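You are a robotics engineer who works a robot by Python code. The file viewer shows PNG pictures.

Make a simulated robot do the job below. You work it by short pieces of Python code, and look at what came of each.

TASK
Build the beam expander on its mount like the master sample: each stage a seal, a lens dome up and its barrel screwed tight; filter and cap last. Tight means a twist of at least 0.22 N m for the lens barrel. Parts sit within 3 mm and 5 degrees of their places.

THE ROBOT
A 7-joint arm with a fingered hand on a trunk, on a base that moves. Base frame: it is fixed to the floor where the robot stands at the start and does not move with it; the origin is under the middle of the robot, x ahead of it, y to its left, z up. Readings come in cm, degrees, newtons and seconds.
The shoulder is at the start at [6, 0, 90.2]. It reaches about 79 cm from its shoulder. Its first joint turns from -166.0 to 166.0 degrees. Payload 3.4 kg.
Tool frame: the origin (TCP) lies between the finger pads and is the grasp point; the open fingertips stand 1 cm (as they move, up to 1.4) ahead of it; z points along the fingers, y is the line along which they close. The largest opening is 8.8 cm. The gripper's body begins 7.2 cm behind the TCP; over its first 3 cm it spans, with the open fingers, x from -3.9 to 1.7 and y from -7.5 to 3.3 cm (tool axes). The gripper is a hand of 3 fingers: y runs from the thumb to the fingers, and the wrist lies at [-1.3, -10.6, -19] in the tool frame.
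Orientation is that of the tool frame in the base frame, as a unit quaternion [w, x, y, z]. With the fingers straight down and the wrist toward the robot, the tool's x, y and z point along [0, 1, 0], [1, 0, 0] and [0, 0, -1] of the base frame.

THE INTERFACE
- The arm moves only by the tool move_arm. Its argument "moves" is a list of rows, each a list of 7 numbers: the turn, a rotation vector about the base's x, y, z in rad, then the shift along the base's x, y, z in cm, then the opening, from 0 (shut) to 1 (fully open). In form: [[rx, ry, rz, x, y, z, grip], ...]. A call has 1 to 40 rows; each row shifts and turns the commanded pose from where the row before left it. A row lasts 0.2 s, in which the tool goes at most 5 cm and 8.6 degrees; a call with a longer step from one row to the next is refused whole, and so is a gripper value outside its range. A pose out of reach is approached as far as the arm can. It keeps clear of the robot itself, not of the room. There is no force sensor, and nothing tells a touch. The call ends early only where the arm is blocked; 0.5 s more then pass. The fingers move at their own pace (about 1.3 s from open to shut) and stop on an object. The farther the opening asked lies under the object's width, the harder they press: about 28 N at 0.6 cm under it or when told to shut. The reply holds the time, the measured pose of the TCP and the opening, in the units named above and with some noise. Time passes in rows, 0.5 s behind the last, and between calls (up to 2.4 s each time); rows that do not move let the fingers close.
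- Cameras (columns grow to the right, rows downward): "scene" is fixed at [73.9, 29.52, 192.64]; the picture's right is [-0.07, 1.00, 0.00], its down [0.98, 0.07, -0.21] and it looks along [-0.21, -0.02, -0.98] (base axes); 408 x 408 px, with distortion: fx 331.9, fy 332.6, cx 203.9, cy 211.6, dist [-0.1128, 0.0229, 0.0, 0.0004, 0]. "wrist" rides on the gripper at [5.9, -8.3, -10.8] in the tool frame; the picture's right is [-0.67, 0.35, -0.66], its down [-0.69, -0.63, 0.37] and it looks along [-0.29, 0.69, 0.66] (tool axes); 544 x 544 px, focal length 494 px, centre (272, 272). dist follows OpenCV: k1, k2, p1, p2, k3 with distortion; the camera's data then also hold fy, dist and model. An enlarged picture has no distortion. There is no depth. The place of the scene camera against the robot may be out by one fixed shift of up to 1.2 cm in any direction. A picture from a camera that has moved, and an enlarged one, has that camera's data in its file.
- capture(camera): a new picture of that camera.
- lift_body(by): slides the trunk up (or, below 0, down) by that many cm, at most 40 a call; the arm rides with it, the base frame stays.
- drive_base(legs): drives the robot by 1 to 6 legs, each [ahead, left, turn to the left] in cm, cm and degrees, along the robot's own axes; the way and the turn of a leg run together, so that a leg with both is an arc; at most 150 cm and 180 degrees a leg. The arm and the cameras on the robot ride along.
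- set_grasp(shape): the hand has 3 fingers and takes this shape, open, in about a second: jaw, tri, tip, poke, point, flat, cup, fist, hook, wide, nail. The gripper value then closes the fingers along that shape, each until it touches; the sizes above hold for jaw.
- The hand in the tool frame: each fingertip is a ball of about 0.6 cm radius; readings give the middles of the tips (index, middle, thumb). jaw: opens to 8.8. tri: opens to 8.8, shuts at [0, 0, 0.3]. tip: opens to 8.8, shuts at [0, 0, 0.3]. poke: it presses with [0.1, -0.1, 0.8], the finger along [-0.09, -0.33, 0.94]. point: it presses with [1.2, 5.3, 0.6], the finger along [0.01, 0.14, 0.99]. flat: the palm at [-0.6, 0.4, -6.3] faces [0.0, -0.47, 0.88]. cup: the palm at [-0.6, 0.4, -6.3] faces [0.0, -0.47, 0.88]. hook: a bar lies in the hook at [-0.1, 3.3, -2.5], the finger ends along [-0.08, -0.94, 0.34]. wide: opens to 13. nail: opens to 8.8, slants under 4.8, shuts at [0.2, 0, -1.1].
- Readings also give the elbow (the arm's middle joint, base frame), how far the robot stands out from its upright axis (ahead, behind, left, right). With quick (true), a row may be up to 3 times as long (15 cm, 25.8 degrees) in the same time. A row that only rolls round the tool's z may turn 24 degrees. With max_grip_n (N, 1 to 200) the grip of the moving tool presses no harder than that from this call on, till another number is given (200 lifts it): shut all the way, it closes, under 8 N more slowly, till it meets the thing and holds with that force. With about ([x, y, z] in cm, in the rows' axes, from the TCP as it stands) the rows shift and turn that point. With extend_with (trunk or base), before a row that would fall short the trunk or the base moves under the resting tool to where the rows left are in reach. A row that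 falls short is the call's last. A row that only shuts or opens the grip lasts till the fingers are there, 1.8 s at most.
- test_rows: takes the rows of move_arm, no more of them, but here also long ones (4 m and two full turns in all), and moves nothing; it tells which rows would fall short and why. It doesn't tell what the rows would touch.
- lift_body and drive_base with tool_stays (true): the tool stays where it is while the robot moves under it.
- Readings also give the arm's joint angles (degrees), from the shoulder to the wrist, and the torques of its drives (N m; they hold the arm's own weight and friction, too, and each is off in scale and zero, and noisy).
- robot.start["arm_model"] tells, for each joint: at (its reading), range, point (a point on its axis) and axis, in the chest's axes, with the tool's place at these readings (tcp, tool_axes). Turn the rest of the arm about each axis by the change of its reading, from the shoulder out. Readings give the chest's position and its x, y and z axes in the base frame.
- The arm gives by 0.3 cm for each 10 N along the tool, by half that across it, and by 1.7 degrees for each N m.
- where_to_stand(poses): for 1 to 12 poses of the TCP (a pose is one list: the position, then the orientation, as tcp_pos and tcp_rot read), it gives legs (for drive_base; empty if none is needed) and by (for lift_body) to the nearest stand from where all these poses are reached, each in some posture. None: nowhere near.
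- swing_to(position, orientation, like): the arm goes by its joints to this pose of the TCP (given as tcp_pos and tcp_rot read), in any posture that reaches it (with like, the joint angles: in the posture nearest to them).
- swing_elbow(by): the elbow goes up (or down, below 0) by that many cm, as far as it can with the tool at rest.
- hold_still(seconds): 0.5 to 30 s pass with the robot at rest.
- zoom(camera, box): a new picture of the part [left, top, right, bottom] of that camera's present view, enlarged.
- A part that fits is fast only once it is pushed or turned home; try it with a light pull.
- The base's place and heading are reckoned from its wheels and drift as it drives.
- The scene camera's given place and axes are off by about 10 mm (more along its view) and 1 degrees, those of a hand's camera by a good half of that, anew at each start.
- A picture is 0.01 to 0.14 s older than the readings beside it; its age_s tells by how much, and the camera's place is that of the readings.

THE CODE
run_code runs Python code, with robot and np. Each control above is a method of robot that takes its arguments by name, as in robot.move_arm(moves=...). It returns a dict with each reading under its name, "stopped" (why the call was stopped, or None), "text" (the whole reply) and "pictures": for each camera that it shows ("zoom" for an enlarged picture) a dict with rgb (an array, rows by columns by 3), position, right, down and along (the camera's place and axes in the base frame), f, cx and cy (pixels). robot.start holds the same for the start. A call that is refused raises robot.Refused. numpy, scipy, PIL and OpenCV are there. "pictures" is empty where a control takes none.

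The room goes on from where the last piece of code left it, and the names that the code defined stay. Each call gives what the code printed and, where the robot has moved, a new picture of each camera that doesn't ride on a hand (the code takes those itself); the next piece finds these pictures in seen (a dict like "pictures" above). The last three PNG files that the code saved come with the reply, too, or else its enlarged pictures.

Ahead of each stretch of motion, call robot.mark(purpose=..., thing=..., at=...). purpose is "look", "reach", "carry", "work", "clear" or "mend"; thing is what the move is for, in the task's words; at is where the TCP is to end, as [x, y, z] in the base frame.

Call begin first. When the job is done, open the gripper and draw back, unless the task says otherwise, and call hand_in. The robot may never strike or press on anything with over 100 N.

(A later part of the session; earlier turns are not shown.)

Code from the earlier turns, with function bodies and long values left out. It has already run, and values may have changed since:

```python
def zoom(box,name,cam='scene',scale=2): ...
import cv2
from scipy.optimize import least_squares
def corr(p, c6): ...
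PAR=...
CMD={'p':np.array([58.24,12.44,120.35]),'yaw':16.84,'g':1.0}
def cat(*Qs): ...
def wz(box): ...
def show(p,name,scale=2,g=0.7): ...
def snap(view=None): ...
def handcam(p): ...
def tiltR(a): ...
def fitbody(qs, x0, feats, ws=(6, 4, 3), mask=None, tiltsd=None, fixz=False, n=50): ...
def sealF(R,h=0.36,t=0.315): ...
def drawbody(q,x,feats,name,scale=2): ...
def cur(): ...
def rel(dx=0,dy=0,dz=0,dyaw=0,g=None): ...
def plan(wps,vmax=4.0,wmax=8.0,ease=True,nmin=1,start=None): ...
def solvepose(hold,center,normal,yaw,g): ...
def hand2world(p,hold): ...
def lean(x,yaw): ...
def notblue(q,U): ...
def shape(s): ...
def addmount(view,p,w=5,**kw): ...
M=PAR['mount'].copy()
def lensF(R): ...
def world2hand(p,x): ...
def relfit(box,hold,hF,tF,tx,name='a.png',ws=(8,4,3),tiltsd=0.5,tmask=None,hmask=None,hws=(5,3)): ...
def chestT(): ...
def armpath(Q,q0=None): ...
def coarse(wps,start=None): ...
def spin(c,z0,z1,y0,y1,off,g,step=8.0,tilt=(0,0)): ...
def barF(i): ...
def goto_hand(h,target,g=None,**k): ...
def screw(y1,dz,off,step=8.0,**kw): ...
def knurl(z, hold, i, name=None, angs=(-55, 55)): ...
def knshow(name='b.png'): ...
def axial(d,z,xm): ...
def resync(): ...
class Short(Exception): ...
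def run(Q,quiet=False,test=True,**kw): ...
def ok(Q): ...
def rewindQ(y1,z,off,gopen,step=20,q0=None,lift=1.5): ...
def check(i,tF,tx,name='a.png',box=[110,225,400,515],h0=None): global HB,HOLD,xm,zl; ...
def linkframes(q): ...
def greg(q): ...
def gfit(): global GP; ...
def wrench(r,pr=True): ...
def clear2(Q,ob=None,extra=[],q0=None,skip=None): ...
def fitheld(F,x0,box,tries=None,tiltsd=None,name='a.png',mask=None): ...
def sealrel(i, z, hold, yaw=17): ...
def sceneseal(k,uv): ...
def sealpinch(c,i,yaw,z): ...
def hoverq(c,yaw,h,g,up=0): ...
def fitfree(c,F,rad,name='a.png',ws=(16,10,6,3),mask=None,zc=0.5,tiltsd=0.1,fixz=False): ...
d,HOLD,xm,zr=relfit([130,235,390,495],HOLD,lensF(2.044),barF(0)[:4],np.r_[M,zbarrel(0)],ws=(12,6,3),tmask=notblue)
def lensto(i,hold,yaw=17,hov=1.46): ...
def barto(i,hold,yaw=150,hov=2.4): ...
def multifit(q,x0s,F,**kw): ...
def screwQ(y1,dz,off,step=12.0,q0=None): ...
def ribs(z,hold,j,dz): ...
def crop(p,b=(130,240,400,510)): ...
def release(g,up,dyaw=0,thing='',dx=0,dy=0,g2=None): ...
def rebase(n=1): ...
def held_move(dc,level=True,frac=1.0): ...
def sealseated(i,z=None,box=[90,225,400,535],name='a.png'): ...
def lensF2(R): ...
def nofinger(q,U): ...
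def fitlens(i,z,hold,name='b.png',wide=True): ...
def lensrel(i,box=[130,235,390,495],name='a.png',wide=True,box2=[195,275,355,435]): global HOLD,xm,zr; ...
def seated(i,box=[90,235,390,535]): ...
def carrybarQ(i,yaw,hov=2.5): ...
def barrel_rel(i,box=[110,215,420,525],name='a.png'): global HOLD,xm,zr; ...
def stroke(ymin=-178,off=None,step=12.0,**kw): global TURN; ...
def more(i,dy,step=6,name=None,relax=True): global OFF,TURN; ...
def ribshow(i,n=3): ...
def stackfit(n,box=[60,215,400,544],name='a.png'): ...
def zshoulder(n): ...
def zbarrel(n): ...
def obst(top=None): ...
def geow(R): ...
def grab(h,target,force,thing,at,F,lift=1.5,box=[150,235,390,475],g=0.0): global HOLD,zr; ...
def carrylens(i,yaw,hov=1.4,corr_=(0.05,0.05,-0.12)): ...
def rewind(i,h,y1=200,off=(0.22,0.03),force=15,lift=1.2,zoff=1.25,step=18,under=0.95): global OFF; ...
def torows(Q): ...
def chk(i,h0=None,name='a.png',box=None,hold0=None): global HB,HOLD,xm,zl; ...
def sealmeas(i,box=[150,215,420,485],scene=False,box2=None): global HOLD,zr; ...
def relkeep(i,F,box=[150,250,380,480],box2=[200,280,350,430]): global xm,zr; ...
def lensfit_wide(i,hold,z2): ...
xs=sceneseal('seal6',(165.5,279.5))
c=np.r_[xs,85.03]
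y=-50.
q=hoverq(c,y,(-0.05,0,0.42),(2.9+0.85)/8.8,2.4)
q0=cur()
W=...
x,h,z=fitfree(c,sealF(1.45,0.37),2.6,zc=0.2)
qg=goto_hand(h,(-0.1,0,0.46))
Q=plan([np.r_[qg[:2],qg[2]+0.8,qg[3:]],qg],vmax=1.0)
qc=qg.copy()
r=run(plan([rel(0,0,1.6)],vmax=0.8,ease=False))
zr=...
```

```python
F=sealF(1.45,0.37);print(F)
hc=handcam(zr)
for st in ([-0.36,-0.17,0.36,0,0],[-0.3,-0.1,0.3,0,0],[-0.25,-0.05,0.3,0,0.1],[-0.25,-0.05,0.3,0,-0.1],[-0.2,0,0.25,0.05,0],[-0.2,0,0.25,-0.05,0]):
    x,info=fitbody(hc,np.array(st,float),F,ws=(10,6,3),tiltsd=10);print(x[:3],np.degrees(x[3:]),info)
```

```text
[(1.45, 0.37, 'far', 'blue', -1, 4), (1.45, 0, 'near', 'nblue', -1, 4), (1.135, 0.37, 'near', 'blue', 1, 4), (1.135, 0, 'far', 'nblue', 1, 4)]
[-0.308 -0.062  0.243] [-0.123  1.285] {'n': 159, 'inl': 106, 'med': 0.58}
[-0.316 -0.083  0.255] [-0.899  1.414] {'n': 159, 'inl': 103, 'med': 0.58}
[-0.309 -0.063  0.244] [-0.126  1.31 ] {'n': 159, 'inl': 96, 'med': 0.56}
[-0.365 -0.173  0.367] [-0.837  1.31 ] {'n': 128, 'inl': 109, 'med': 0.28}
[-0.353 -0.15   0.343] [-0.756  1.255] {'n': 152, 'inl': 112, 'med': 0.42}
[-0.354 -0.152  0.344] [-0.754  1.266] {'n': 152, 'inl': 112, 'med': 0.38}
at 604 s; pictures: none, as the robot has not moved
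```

```python
HOLD=np.r_[-0.34,-0.13,0.32,np.radians([-0.7,1.3])]
def carrysealQ(yaw):
    q0=cur();g=q0[4]
    q=solvepose(HOLD,np.r_[M+[-0.05,0.05],zshoulder(5)+1.55],np.array([0,0,1.]),yaw,g)
    u=q[:2]-q0[:2];L=np.linalg.norm(u)
    W=[np.r_[q0[:2]+u*0.1+[0.3,0.5],q0[2]+7,q0[3]+(yaw-q0[3])*0.1,g,0,0],np.r_[q[:2]-u/L*9+[0.6,0.8],q[2]+1.5,q0[3]+(yaw-q0[3])*0.6,g,0,0],np.r_[q[:2]-u/L*0.6,q[2]+0.9,q[3:]],q]
    return plan(W,vmax=2.8)
for y in (-40,-25,-10,5):
    Q=carrysealQ(y);print(y,Q[-1],clear2(Q,skip=(0,len(Q)-4)),ok(Q))
```

```text
-40 [ 58.89   31.986 100.085 -40.      0.193  -1.446   0.299] ('n', 13, 'sample', (4.3, 0, [-0.8, -3.5, -10]), 'stack', (5.3, 9, [0, np.float64(-1.45), 0.0]), 'forearm', (5.0, 0), 'ikerr', 0.0, array([ 86., -47.,  78., 118.,  20.,  51.,  44.])) True
-25 [ 58.985  31.966 100.085 -25.      0.193  -1.474  -0.085] ('n', 13, 'sample', (4.3, 0, [-0.8, -3.5, -10]), 'stack', (5.3, 9, [0, np.float64(-1.45), 0.0]), 'forearm', (5.0, 0), 'ikerr', 0.0, array([ 80., -43.,  73., 123.,  25.,  42.,  26.])) True
-10 [ 59.082  31.972 100.085 -10.      0.193  -1.402  -0.464] ('n', 13, 'sample', (4.3, 0, [-0.8, -3.5, -10]), 'stack', (5.4, 9, [0, np.float64(-1.45), 0.0]), 'forearm', (5.0, 0), 'ikerr', 0.0, array([ 75., -36.,  67., 127.,  29.,  35.,   6.])) True
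5 [ 59.174  32.003 100.085   5.      0.193  -1.234  -0.811] ('n', 13, 'sample', (4.3, 0, [-0.8, -3.5, -10]), 'stack', (5.3, 9, [0, np.float64(-1.45), 0.0]), 'forearm', (5.0, 0), 'ikerr', 0.0, array([ 68., -27.,  60., 129.,  34.,  31., -16.])) True
at 604 s; pictures: scene
```

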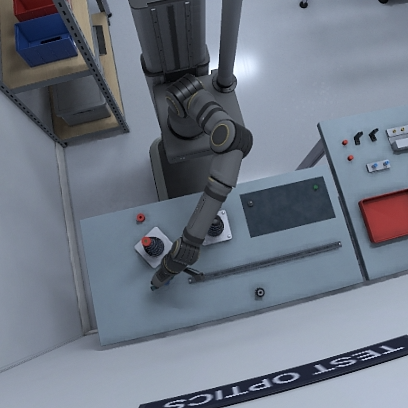

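```python
Q=carrysealQ(-15.);r=run(Q);print(r['elbow'])
d=sealmeas(5,box=[150,230,400,480],box2=[195,250,375,430],scene=True)
```

```text
t 607.9 stop None tcp [58.98, 31.72, 100.07] err [-0.07 -0.25 -0.02] yaw -14.8 (-15.0) tilt [-0.03 -1.47] w 2.21 tips [[0.23, 1.65, -1.02], [-0.72, -0.18, -4.74], [0.11, -1.89, -1.18]]
   q [71.2, -28.4, 68.2, 125.2, 10.1, 34.0, 26.3] tau [0.89, 1.42, -2.71, -4.46, -0.21, -0.23, 0.02] chest [16.64, 19.34, 103.92]
[18.6, 31.86, 127.35]
tool by camera [58.845 31.847 99.895] cmd err [-0.205 -0.121 -0.19 ] yaw -14.84 tilt [-0.105 -1.497]
held [-0.576 -0.287  0.499] [-2.28   6.648] {'n': 121, 'inl': 90, 'med': 0.27}
barrel [59.01  32.289 96.877] {'n': 158, 'inl': 154, 'med': 0.22}
wrist rel [-0.216  0.137  1.723] lean [ 2.043 -5.142]
scene rel [0.156 1.001 1.723] [  4.707 -48.97 ] {'n': 17, 'inl': 17, 'med': 0.08}
fused [-0.1    0.66   1.934]
at 608 s; pictures: scene, b.png, a.png, c.png
```

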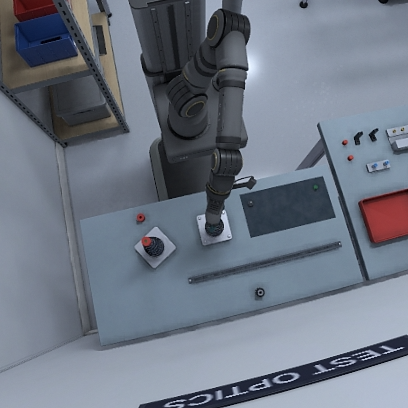

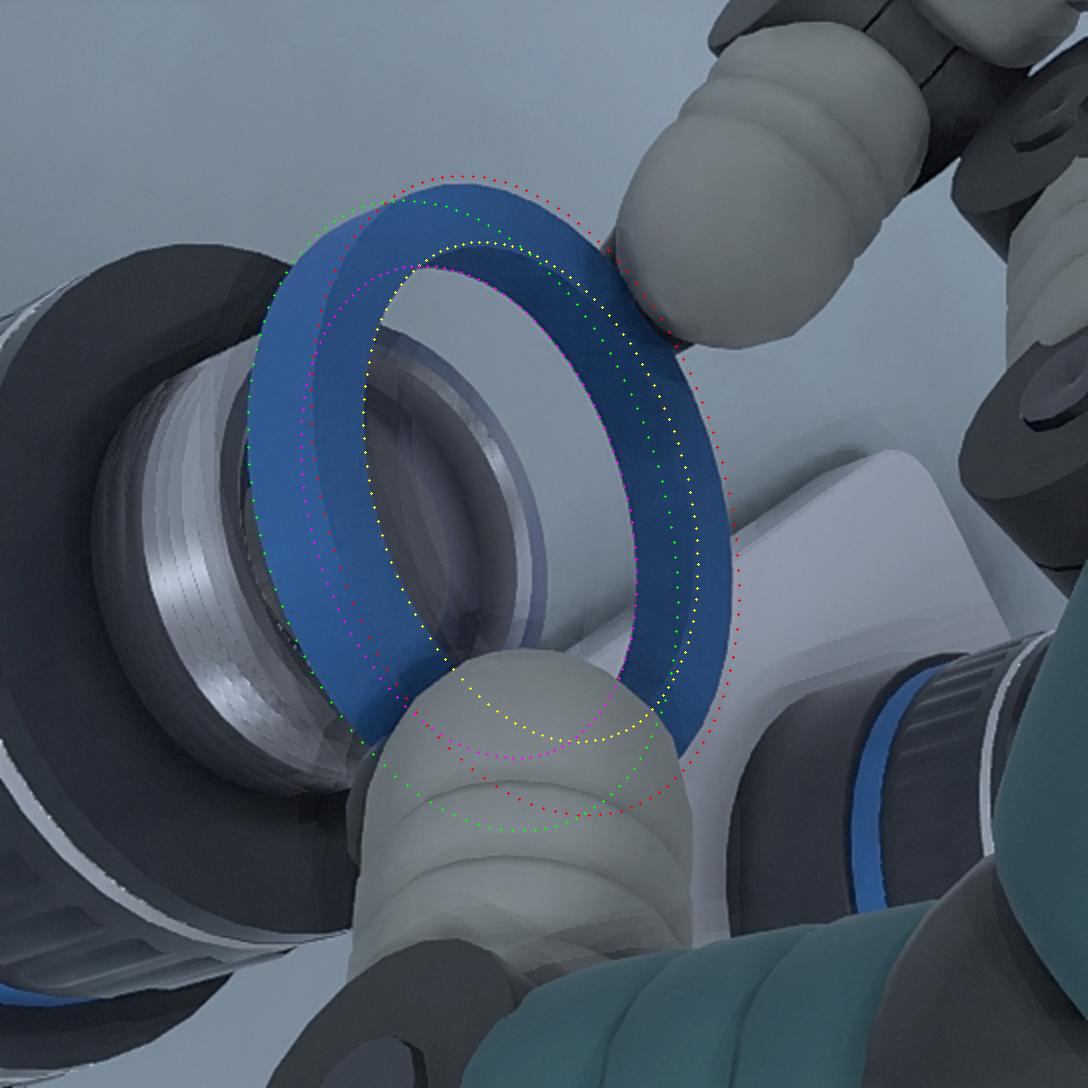

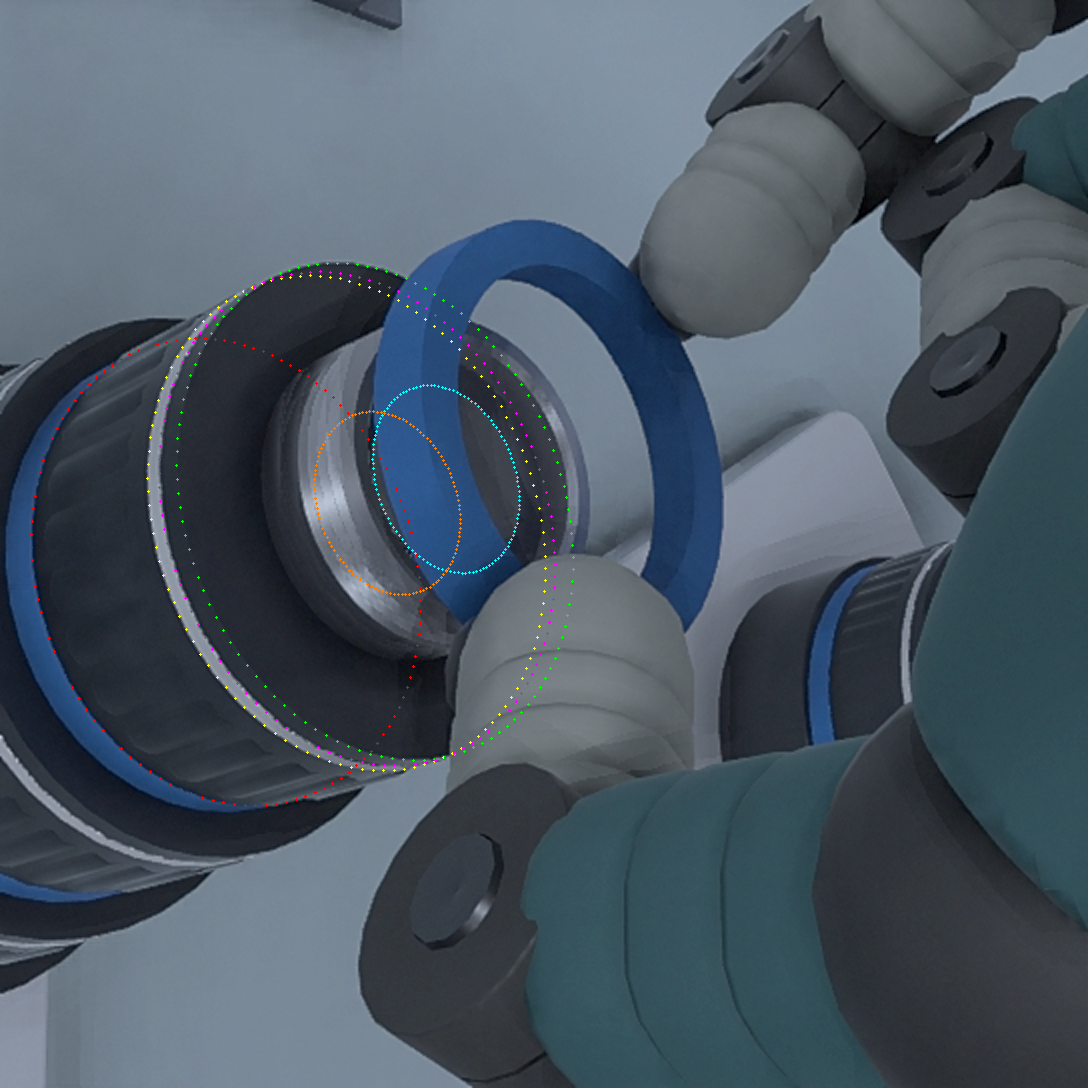

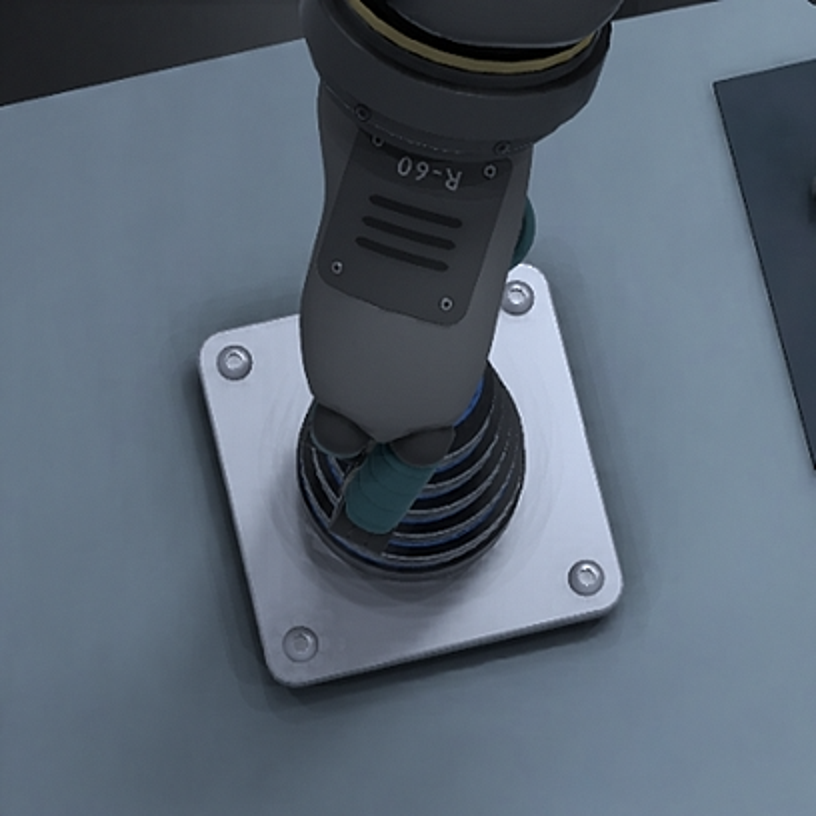

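```python
z2=wz([205,260,355,410]);show(z2,'a.png',2,0.6)
hc=handcam(z2);print(hc['position'],hc['along'])
```

```text
[-5.75  -8.597  9.962] [ 0.296  0.694 -0.657]
at 608 s; pictures: a.png
```

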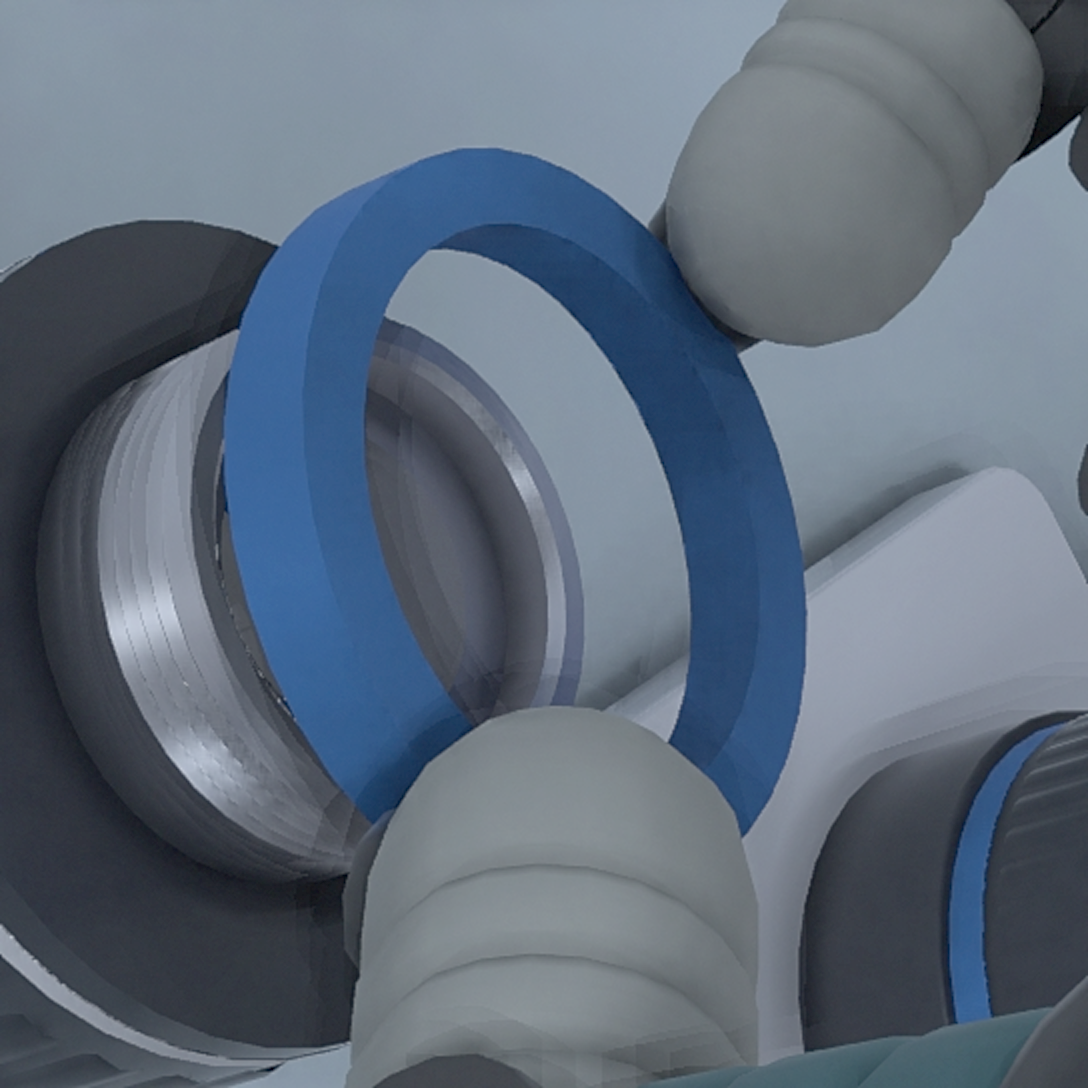

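```python
def contour_pts(p,thr=None):
    im=np.asarray(p['rgb']).astype(float);b=(im[...,2]-im[...,0])/(im[...,2]+im[...,0]+1e-6)
    b=cv2.resize(cv2.GaussianBlur(b,(0,0),0.6),None,fx=4,fy=4,interpolation=cv2.INTER_CUBIC)
    m=(b>(thr or 0.33)).astype(np.uint8);n,lab,st,_=cv2.connectedComponentsWithStats(m);k=1+np.argmax(st[1:,4])
    cs,_=cv2.findContours((lab==k).astype(np.uint8),cv2.RETR_LIST,cv2.CHAIN_APPROX_NONE)
    P=np.vstack([c_[:,0] for c_ in cs if len(c_)>400])[::12].astype(float);return (P+0.5)/4-0.5,b
def proj(q,X):
    d=X-np.array(q['position']);zc=d@np.array(q['along']);return np.c_[q['cx']+q['f']*(d@np.array(q['right']))/zc,q['cy']+q['f']*(d@np.array(q['down']))/zc]
def circ(x,r,h,n=180):
    a=np.linspace(0,2*np.pi,n,endpoint=False);return x[:3]+np.c_[r*np.cos(a),r*np.sin(a),np.full(n,h)]@tiltR(x[3:5]).T
def sdpoly(poly,P):
    A=poly;B=np.roll(poly,-1,0);E=B-A;N=np.c_[E[:,1],-E[:,0]];N/=np.linalg.norm(N,axis=1)[:,None]+1e-12
    if ((A-A.mean(0))*N).sum()<0:N=-N
    return ((P[:,None]-A[None])*N[None]).sum(2).max(1)
from scipy.spatial import ConvexHull
def ringres(q,x,P,R,r,h):
    o=np.vstack([proj(q,circ(x,R,0)),proj(q,circ(x,R,h))]);o=o[ConvexHull(o).vertices]
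    so=sdpoly(o,P);si=np.maximum(sdpoly(proj(q,circ(x,r,0)),P),sdpoly(proj(q,circ(x,r,h)),P))
    return np.where(np.abs(so)<np.abs(si),so,-si)
qb=corr(z,PAR['cw']);P,b=contour_pts(z);print(len(P),np.percentile(b,[5,50,90,99]))
for thr in (0.27,0.33,0.38):
    P,b=contour_pts(z,thr)
    s=least_squares(lambda v:ringres(qb,np.r_[v[:2],84.974,0,0],P,*v[2:5]),[76.99,17.544,1.45,1.135,0.37],loss='cauchy',f_scale=0.7);print(thr,s.x,np.median(np.abs(s.fun)),(np.abs(s.fun)<1).mean())
    P2,b=contour_pts(z2,thr)
    for st in ([-0.576,-0.287,0.499,-0.04,0.116],[-0.456,-0.12,0.28,-0.04,0.116]):
        s2=least_squares(lambda v:ringres(hc,v,P2,*s.x[2:5]),st,loss='cauchy',f_scale=0.7);print('  ',s2.x[:3],np.degrees(s2.x[3:]),np.median(np.abs(s2.fun)),(np.abs(s2.fun)<1).mean())
    s2=least_squares(lambda v:ringres(hc,v[:5],P2,1.45,v[5],v[6]),st+[1.135,0.37],loss='cauchy',f_scale=0.7);print('  free',s2.x[:3],np.degrees(s2.x[3:5]),s2.x[5:],np.median(np.abs(s2.fun)),(np.abs(s2.fun)<1).mean())
```

```text
350 [0.093 0.166 0.359 0.666]
0.27 [76.999 17.545  1.464  1.118  0.361] 0.4756106916133186 0.8398876404494382
   [-0.583 -0.278  0.5  ] [-2.324  6.473] 2.7519835960890067 0.40252707581227437
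   [-0.415  0.002  0.166] [-1.246  5.663] 2.0691012174223866 0.3935018050541516
  free [-0.554 -0.176  0.393] [-1.203  6.693] [1.1   0.369] 1.9060024051558306 0.38267148014440433
0.33 [76.999 17.535  1.464  1.123  0.345] 0.4641997274134683 0.7885714285714286
   [-0.415 -0.001  0.179] [-1.002  5.526] 0.9394215528563341 0.5130260521042084
   [-0.415 -0.001  0.179] [-1.002  5.526] 0.9394276444999443 0.5130260521042084
  free [-0.437 -0.032  0.231] [-2.428  6.328] [1.146 0.36 ] 0.4488744558466756 0.6012024048096193
0.38 [76.999 17.531  1.462  1.126  0.338] 0.46183992710105015 0.76
   [-0.431 -0.031  0.214] [-1.11   5.688] 0.8052063373727516 0.5475206611570248
   [-0.431 -0.031  0.214] [-1.11   5.688] 0.8052516436850969 0.5475206611570248
  free [-0.456 -0.07   0.237] [-1.621  5.991] [1.164 0.37 ] 0.414740759520166 0.6342975206611571
at 608 s; pictures: none, as the robot has not moved
```

```python
def ringfit(z2,x0,y0=-0.1,name='b.png'):
    hc=handcam(z2);P2,b=contour_pts(z2,0.36)
    f=lambda v:np.r_[ringres(hc,v[:5],P2,1.45+v[5],1.15+v[6],0.365),(v[1]-y0)/0.01,v[5:]/0.003]
    s2=min((least_squares(f,np.r_[np.array(x0)+dx,0,0],loss='cauchy',f_scale=0.7) for dx in (np.zeros(5),np.r_[0,0,0,0,0.08],np.r_[-0.08,0,0,0,0])),key=lambda s:s.cost)
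    print('ring',s2.x[:3],np.degrees(s2.x[3:5]),s2.x[5:],(np.abs(s2.fun)<1).mean())
    if name: drawbody(hc,s2.x[:5],sealF(1.45,0.37),name)
    return s2.x[:5]
def seal6rel(fit=True):
    global HOLD,zr,xm
    snap();zr=wz([150,230,400,480]);qw=corr(zr,PAR['cw'])
    if fit: HOLD=ringfit(wz([205,260,355,410]),HOLD)
    xm,info=multifit(qw,[np.r_[M+[dx,0],zbarrel(4)+dz,0,0] for dz in(0,-0.12,0.12,-0.24) for dx in (0,0.15)],barF(4)[:4],ws=(12,6,3),tiltsd=0.1,mask=notblue);print('barrel',xm[:3],info)
    xr=hand2world(zr,HOLD);d=xr[:3]-xm[:3]-[0,0,1.773];print('rel',d,'lean',lean(xr,CMD['yaw']));return d
HOLD=np.r_[-0.45,-0.08,0.25,np.radians([-1.6,6])]
d=seal6rel()
q=held_move(np.r_[-d[:2],1.05-d[2]]);print(q-cur())
```

```text
tool by camera [58.845 31.847 99.895] cmd err [-0.205 -0.121 -0.19 ] yaw -14.84 tilt [-0.105 -1.497]
ring [-0.475 -0.099  0.272] [-1.564  5.973] [-0.003  0.006] 0.6346938775510204
barrel [59.005 32.293 96.886] {'n': 123, 'inl': 119, 'med': 0.24}
rel [-0.055 -0.019  1.49 ] lean [ 1.327 -4.472]
[ 0.054 -0.001 -0.398  0.     0.    -4.737  0.375]
at 608 s; pictures: b.png
```

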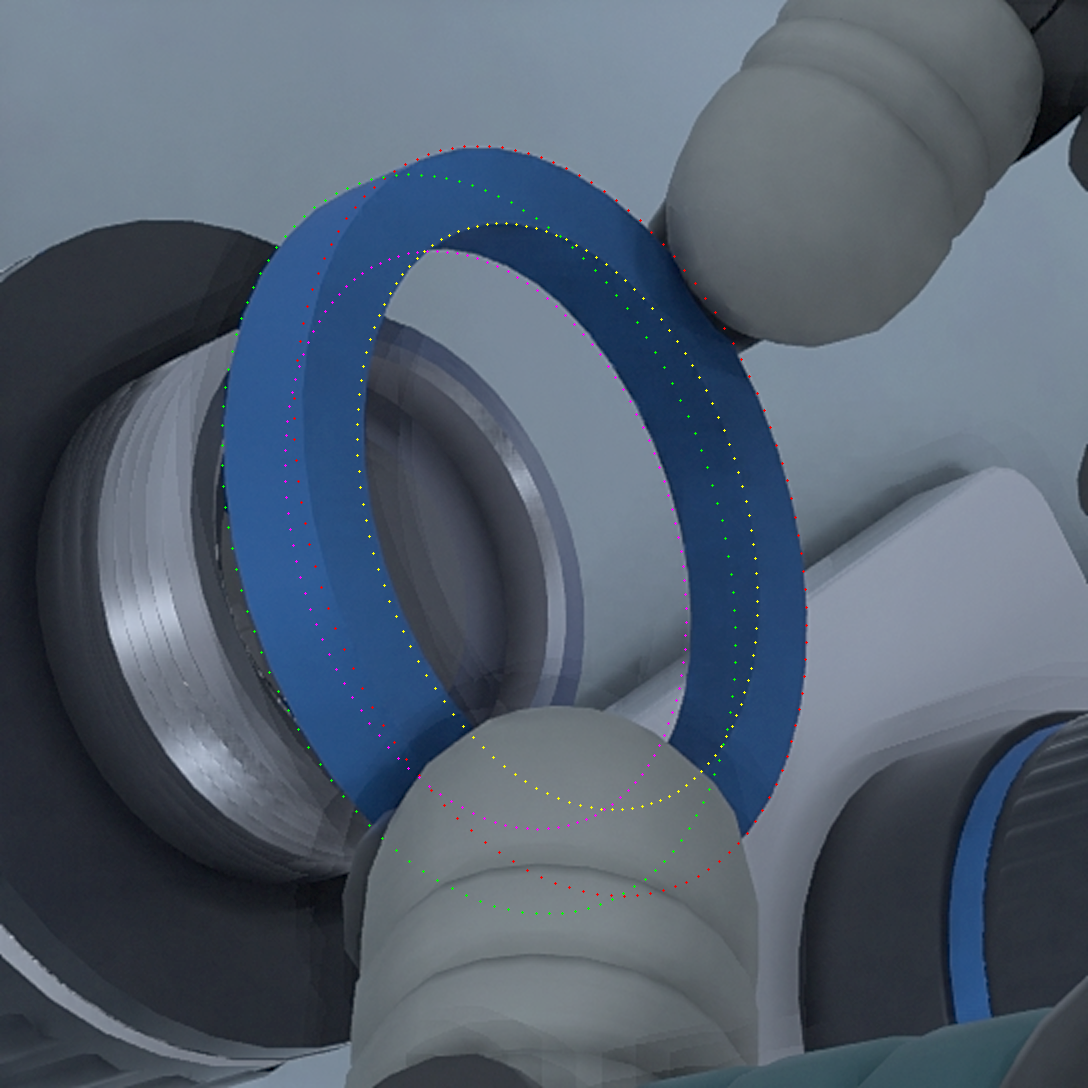

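```python
r=run(plan([q],vmax=0.3,wmax=3,ease=False))
d=seal6rel()
```

```text
t 608.8 stop None tcp [59.17, 31.83, 99.59] err [ 0.07 -0.14 -0.1 ] yaw -14.7 (-15.0) tilt [-0.31 -6.16] w 2.25 tips [[0.22, 1.58, -1.11], [-0.72, -0.18, -4.74], [0.11, -1.89, -1.18]]
   q [75.4, -31.1, 73.6, 123.8, 7.8, 35.2, 28.3] tau [0.53, 2.15, -3.4, -4.33, -0.27, -0.2, 0.05] chest [16.64, 19.36, 103.92]
tool by camera [59.031 31.844 99.617] cmd err [-0.072 -0.123 -0.07 ] yaw -14.83 tilt [-0.42  -6.173]
ring [-0.474 -0.101  0.269] [1.041 6.172] [0.003 0.012] 0.600375234521576
barrel [59.033 32.268 96.996] {'n': 113, 'inl': 112, 'med': 0.24}
rel [0.102 0.022 1.062] lean [-2.183 -0.077]
at 609 s; pictures: scene, b.png
```

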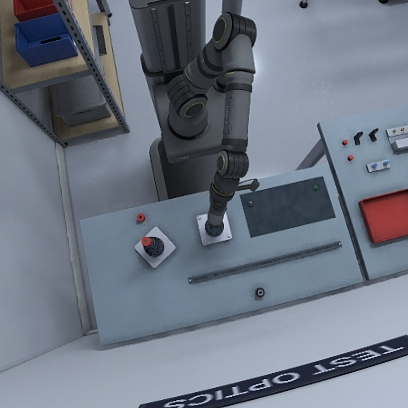

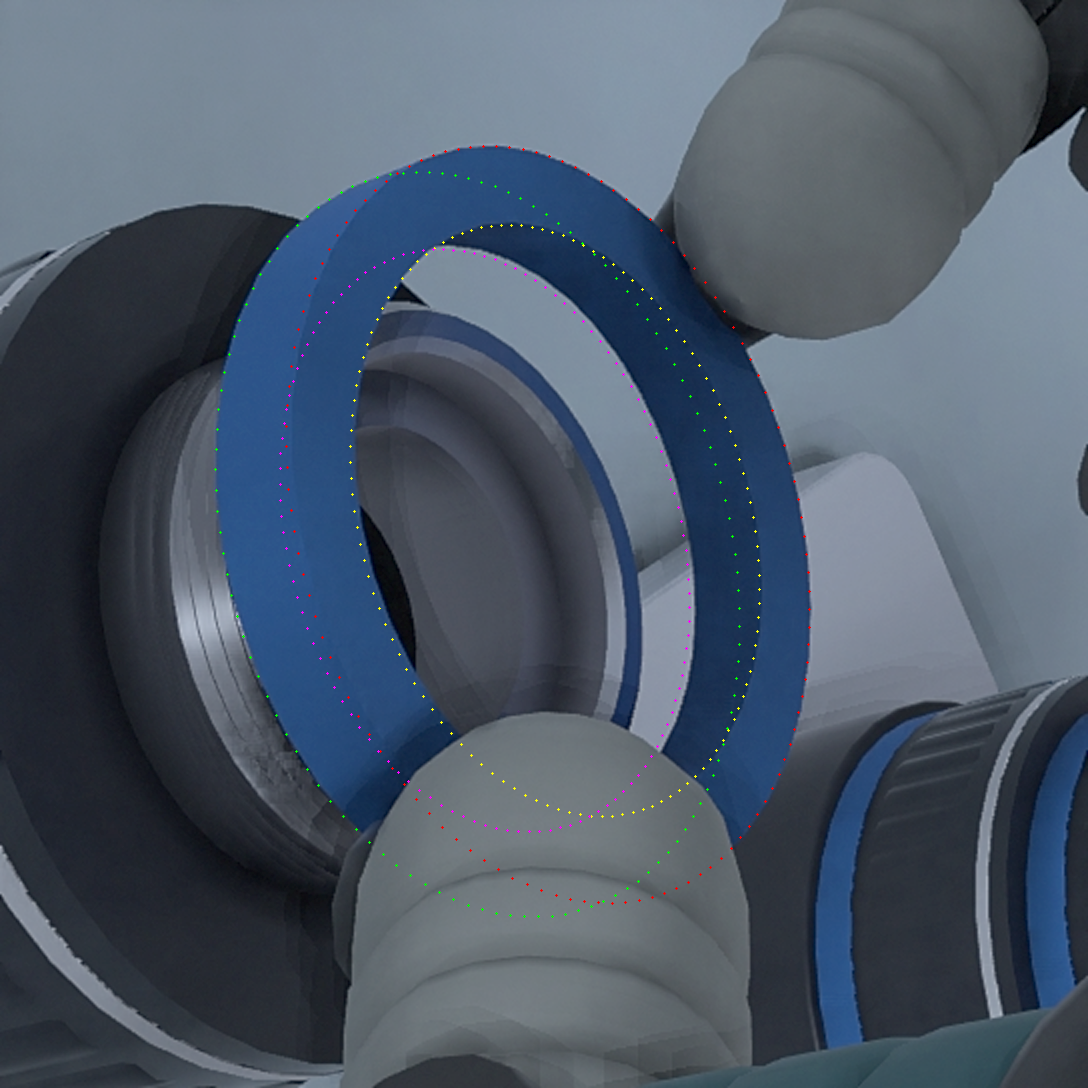

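```python
q1=held_move(np.r_[-0.09,-0.02,-0.1],frac=0.7);q2=q1.copy();q2[2]-=0.25
r=run(plan([q1,q2],vmax=0.2,wmax=3,ease=False));wrench(r)
d=seal6rel()
```

```text
t 609.6 stop None tcp [59.02, 31.92, 99.37] err [ 0.01 -0.03  0.04] yaw -14.7 (-15.0) tilt [-2.12 -5.69] w 2.25 tips [[0.22, 1.58, -1.11], [-0.72, -0.18, -4.74], [0.11, -1.89, -1.18]]
   q [76.8, -29.8, 74.9, 123.0, 7.6, 36.5, 27.9] tau [0.78, 2.99, -2.95, -4.26, -0.24, -0.31, 0.02] chest [16.64, 19.35, 103.92]
t 609.6 hand pushes (tool x,y,z) N [0.2 1.  0.9] clockwise twist 0.03 +- 0.09
tool by camera [58.827 31.874 99.151] cmd err [-0.178 -0.074 -0.184] yaw -14.75 tilt [-2.084 -5.776]
ring [-0.532 -0.185  0.353] [0.938 5.92 ] [0.    0.012] 0.48623853211009177
barrel [58.916 32.297 96.859] {'n': 112, 'inl': 111, 'med': 0.22}
rel [-0.043  0.107  0.81 ] lean [-0.355  0.223]
at 610 s; pictures: scene, b.png
```

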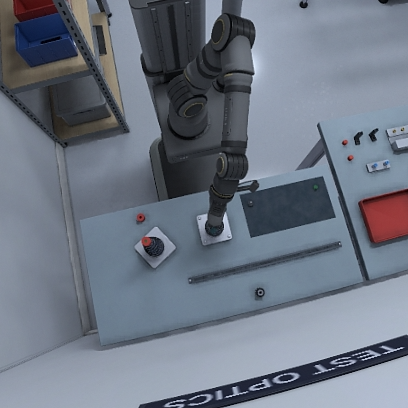

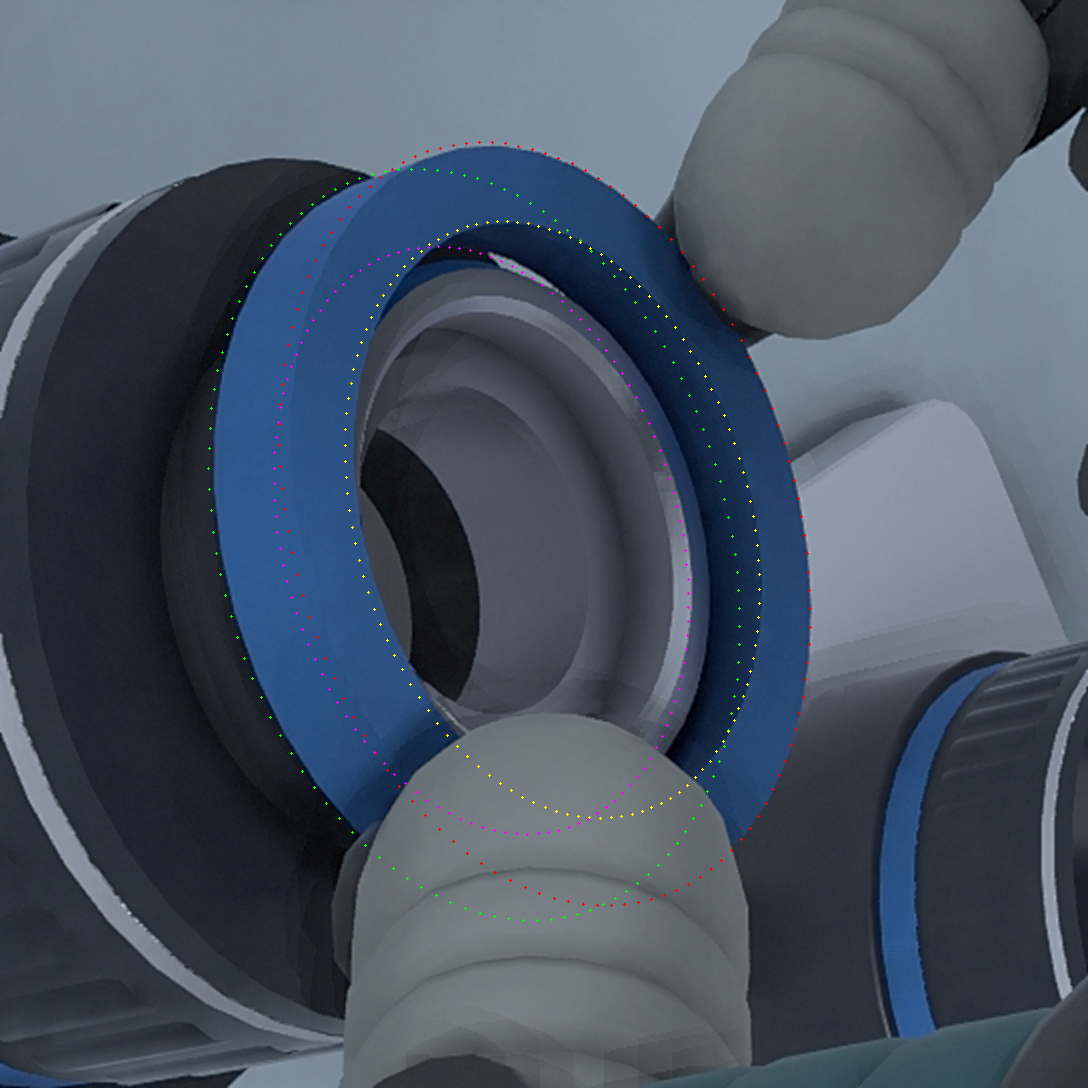

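```python
r=run(plan([rel(0,-0.02,-0.52)],vmax=0.3,ease=False));wrench(r)
HOLD=np.r_[-0.474,-0.101,0.269,np.radians([1.0,6.1])]
d=seal6rel(fit=False);drawbody(handcam(wz([205,260,355,410])),HOLD,sealF(1.45,0.37),'b.png')
```

```text
t 610.3 stop None tcp [59.05, 31.86, 98.85] err [ 0.04 -0.07  0.04] yaw -14.7 (-15.0) tilt [-2.03 -5.62] w 2.25 tips [[0.22, 1.58, -1.11], [-0.72, -0.18, -4.74], [0.11, -1.89, -1.18]]
   q [77.4, -29.8, 75.7, 123.5, 7.6, 35.7, 28.2] tau [0.74, 2.33, -3.0, -3.85, -0.2, -0.29, 0.05] chest [16.64, 19.35, 103.92]
t 610.3 hand pushes (tool x,y,z) N [0.1 0.8 1.3] clockwise twist 0.07 +- 0.09
tool by camera [58.953 31.816 98.735] cmd err [-0.052 -0.112 -0.08 ] yaw -14.75 tilt [-2.048 -5.707]
barrel [59.038 32.264 96.879] {'n': 107, 'inl': 107, 'med': 0.24}
rel [ 0.024 -0.004  0.296] lean [-0.433 -0.033]
at 610 s; pictures: scene, b.png
```

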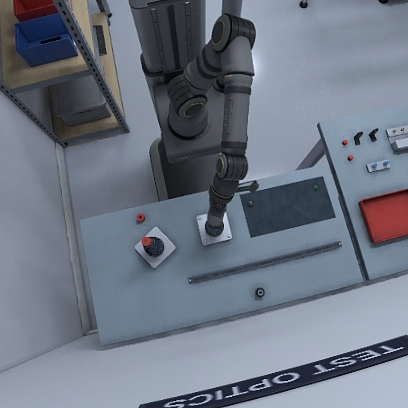

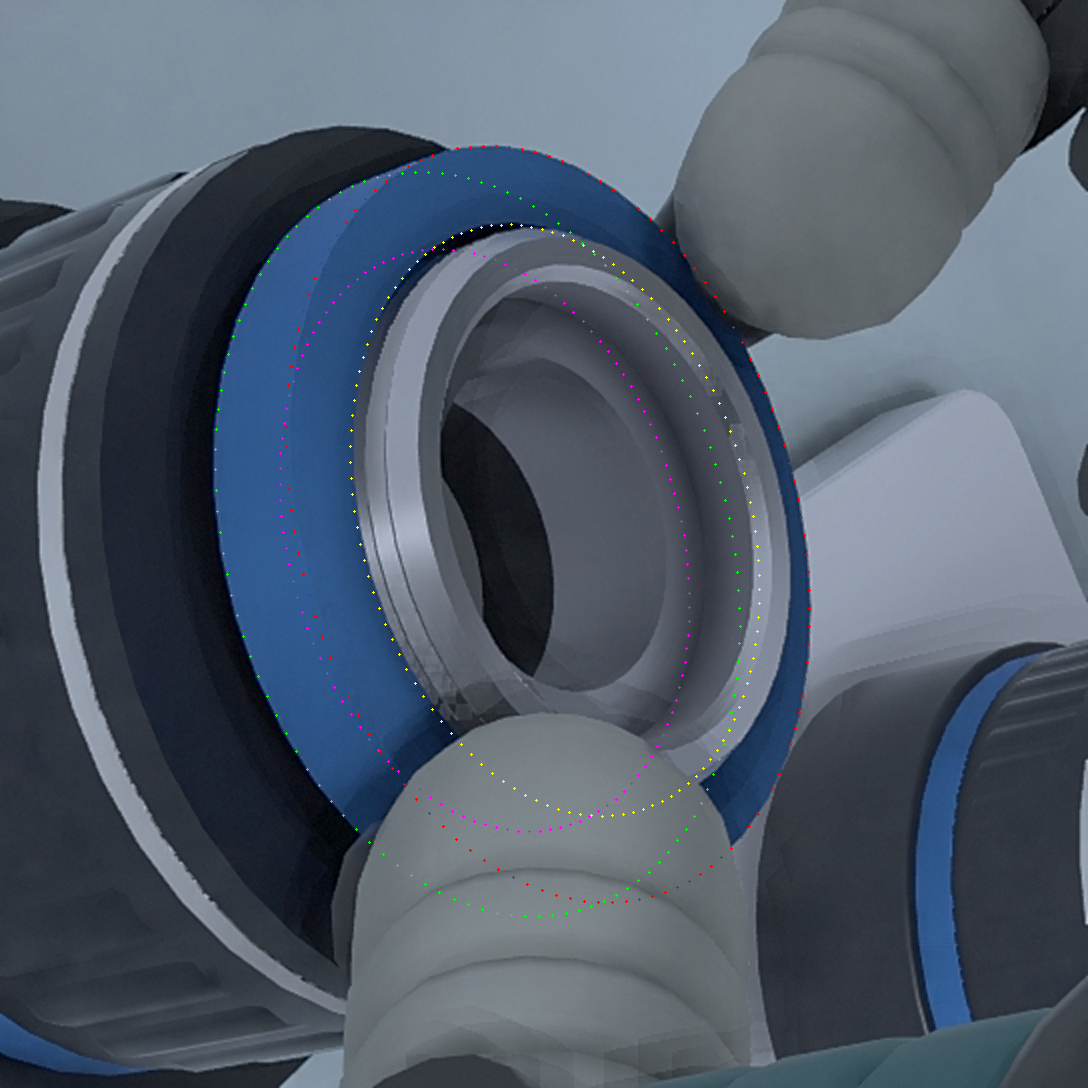

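```python
r=release(0.43,3.7,4,'sixth seal',g2=0.5)
sealseated(5,box=[100,235,380,515])
```

```text
t 612.7 stop None tcp [58.95, 31.91, 102.6] err [-0.06 -0.02  0.09] yaw -10.7 (-11.0) tilt [-0.22  0.26] w 4.41 tips [[-0.05, 2.76, -1.09], [-0.79, -0.33, -3.84], [-0.02, -2.69, -1.25]]
   q [64.2, -25.7, 59.2, 123.0, 11.1, 36.9, 19.8] tau [0.05, 1.22, -2.58, -4.26, -0.04, -0.37, -0.02] chest [16.63, 19.34, 103.92]
tool by camera [ 58.883  31.879 102.642] cmd err [-0.122 -0.049  0.127] yaw -10.67 tilt [-0.341  0.282]
barrel [59.027 32.254 97.013] {'n': 225, 'inl': 202, 'med': 0.23}
seal [-0.112  0.122  0.229] [1.7   2.021] {'n': 123, 'inl': 88, 'med': 0.47}
on axis: height -0.001, side 0.015
at 613 s; pictures: scene, a.png
```

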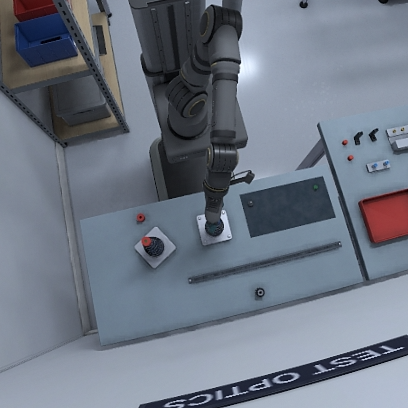

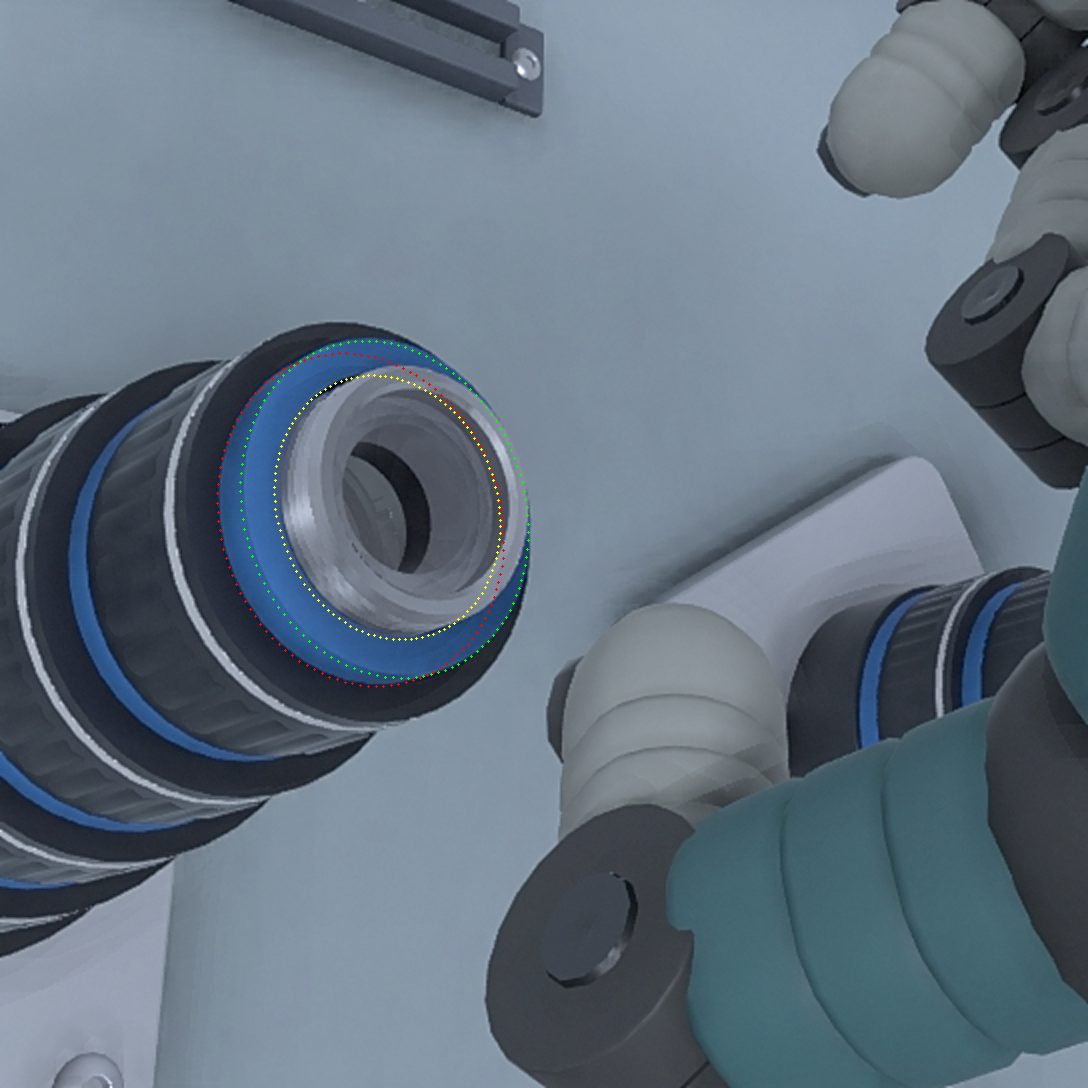

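```python
c=np.r_[PAR['lensa'],85.23];R=0.844;print(geow(R),lensF(R),lensF2(R))
def lensQ(y,q0=None):
    q0=cur() if q0 is None else q0;q=hoverq(c,y,(0.17,0,-1.08),(2*R+1.3)/8.8,2.2);u=q[:2]-q0[:2]
    W=[np.r_[q0[:2]+u*0.35,q0[2]-0.3,q0[3]+(y-q0[3])*0.3,0.7,0,0],np.r_[q0[:2]+u*0.9,q[2]+6,y,q[4]+0.05,0,0],q]
    return plan(W,vmax=3.6,start=q0)
for y in (-20,-5,10):
    Q=lensQ(y);qg=Q[-1].copy();qg[2]-=2.2;print(y,clear2(cat(Q,np.array([Q[-1],qg])),skip=(2,30)),ok(Q))
z=zoom([225,195,285,255],'a.png')
```

```text
1.495693253157498 [(0.844, 0.98, 'far', 'gray', -1, 1.2, {'span': 65}), (0.844, 0.06, 'near', 'gray', -1, 1.2, {'span': 65}), (0.844, 0.98, 'near', 'gray', 1, 1.2, {'span': 65})] [(0.844, 0.98, 'far', 'gray', 0, 1.2, {'span': 80}), (0.844, 0.06, 'near', 'gray', -1, 1.2, {'span': 80}), (0.844, 0.98, 'near', 'gray', 1, 1.2, {'span': 80}), (0.844, 0.06, 'far', 'gray', 0, 1.2, {'span': 70})]
-20 ('n', 9, 'sample', (15.3, 0, [0, 3.5, -4]), 'stack', (1.6, 0, [0, np.float64(3.6788697029705246), 0.0]), 'forearm', (19.4, 9), 'ikerr', 0.0, array([ 71., -48., 102., 130.,  23.,  29.,  58.])) True
-5 ('n', 9, 'sample', (15.3, 0, [0, 3.5, -4]), 'stack', (1.8, 0, [0, np.float64(3.678778920295931), 0.0]), 'forearm', (18.2, 9), 'ikerr', 0.0, array([ 71., -40., 102., 135.,  22.,  17.,  42.])) True
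10 ('n', 9, 'sample', (15.3, 0, [0, 3.5, -4]), 'stack', (1.9, 0, [0, np.float64(3.6787098093454174), 0.0]), 'forearm', (16.6, 9), 'ikerr', 0.0, array([ 74., -27., 103., 140.,  19.,   5.,  26.])) True
at 613 s; pictures: scene, a.png
```

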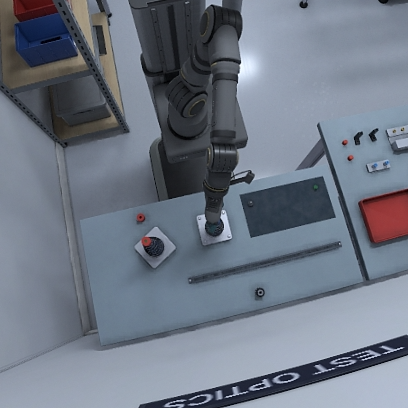

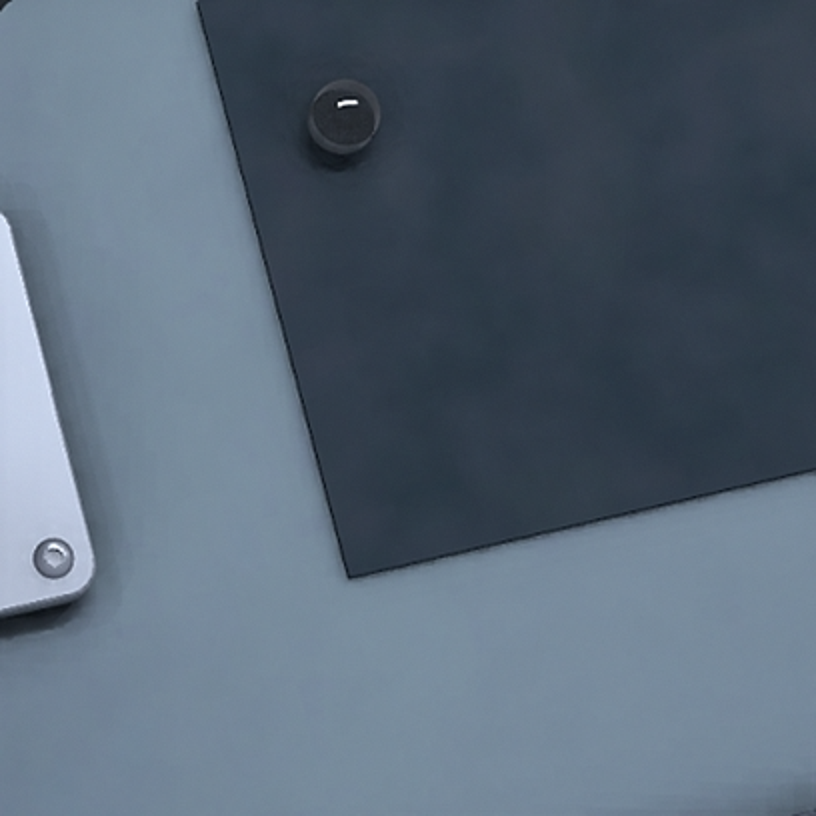

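```python
robot.mark(purpose='reach',thing='sixth lens',at=[50.1,43.9,86.3])
shape('jaw')
Q=lensQ(-20.);r=run(Q);print(r['elbow'])
x,h,z=fitfree(c,lensF(R),2.2)
```

```text
t 613.6 stop None tcp [58.97, 31.9, 102.61] err [-0.04 -0.03  0.1 ] yaw -10.7 (-11.0) tilt [-0.22  0.26] w 7.86 tips [[0.53, 4.86, 0.19], [-0.86, 4.28, 0.38], [0.0, -4.91, 0.2]]
   q [64.2, -25.7, 59.2, 123.0, 11.1, 36.8, 19.8] tau [0.4, 0.68, -2.33, -4.56, -0.12, -0.32, -0.01] chest [16.64, 19.34, 103.92]
t 616.1 stop None tcp [50.07, 43.99, 88.45] err [-0.07 -0.07 -0.06] yaw -19.5 (-20.0) tilt [ 0.07 -0.09] w 2.96 tips [[0.54, 2.24, 0.36], [-0.87, 2.07, 0.31], [-0.06, -2.24, 0.26]]
   q [71.2, -35.3, 102.6, 129.8, -1.9, 29.9, 75.6] tau [0.31, 5.68, -3.66, -2.57, -0.2, -0.07, -0.05] chest [16.6, 19.42, 103.87]
[15.75, 35.55, 124.96]
tool by camera [50.121 43.928 88.514] cmd err [-0.016 -0.133  0.004] yaw -19.50 tilt [-0.091 -0.026]
Traceback (most recent call last):
  File "code250", line 4, in <module>
    x,h,z=fitfree(c,lensF(R),2.2)
          ~~~~~~~^^^^^^^^^^^^^^^^
  File "code99", line 4, in fitfree
    p=snap();z=wzoom_at('wrist',np.array(c[:3])+[0,0,zc],rad,p);qw=corr(z,PAR['cw'])
               ~~~~~~~~^^^^^^^^^^^^^^^^^^^^^^^^^^^^^^^^^^^^^^^^
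  File "code15", line 14, in wzoom_at
    return wz([round(u[0]-h),round(u[1]-h),round(u[0]-h)+round(2*h),round(u[1]-h)+round(2*h)])
               ~~~~~^^^^^^^^
TypeError: type numpy.ndarray doesn't define __round__ method
at 616 s; pictures: scene
```

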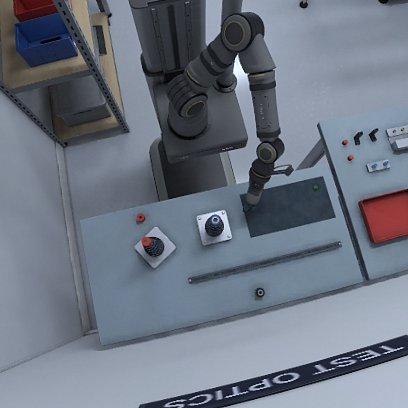

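```python
import linecache
exec(''.join(linecache.cache['code4'][2][18:26]))
x,h,z=fitfree(c,lensF(R),2.2);show(z,'b.png',2,0.6)
```

```text
tool by camera [50.121 43.928 88.514] cmd err [-0.016 -0.133  0.004] yaw -19.50 tilt [-0.091 -0.026]
world [50.153 43.886 85.305] {'n': 141, 'inl': 141, 'med': 0.03} hand [-0.018 -0.041 -3.201]
at 616 s; pictures: a.png, b.png
```

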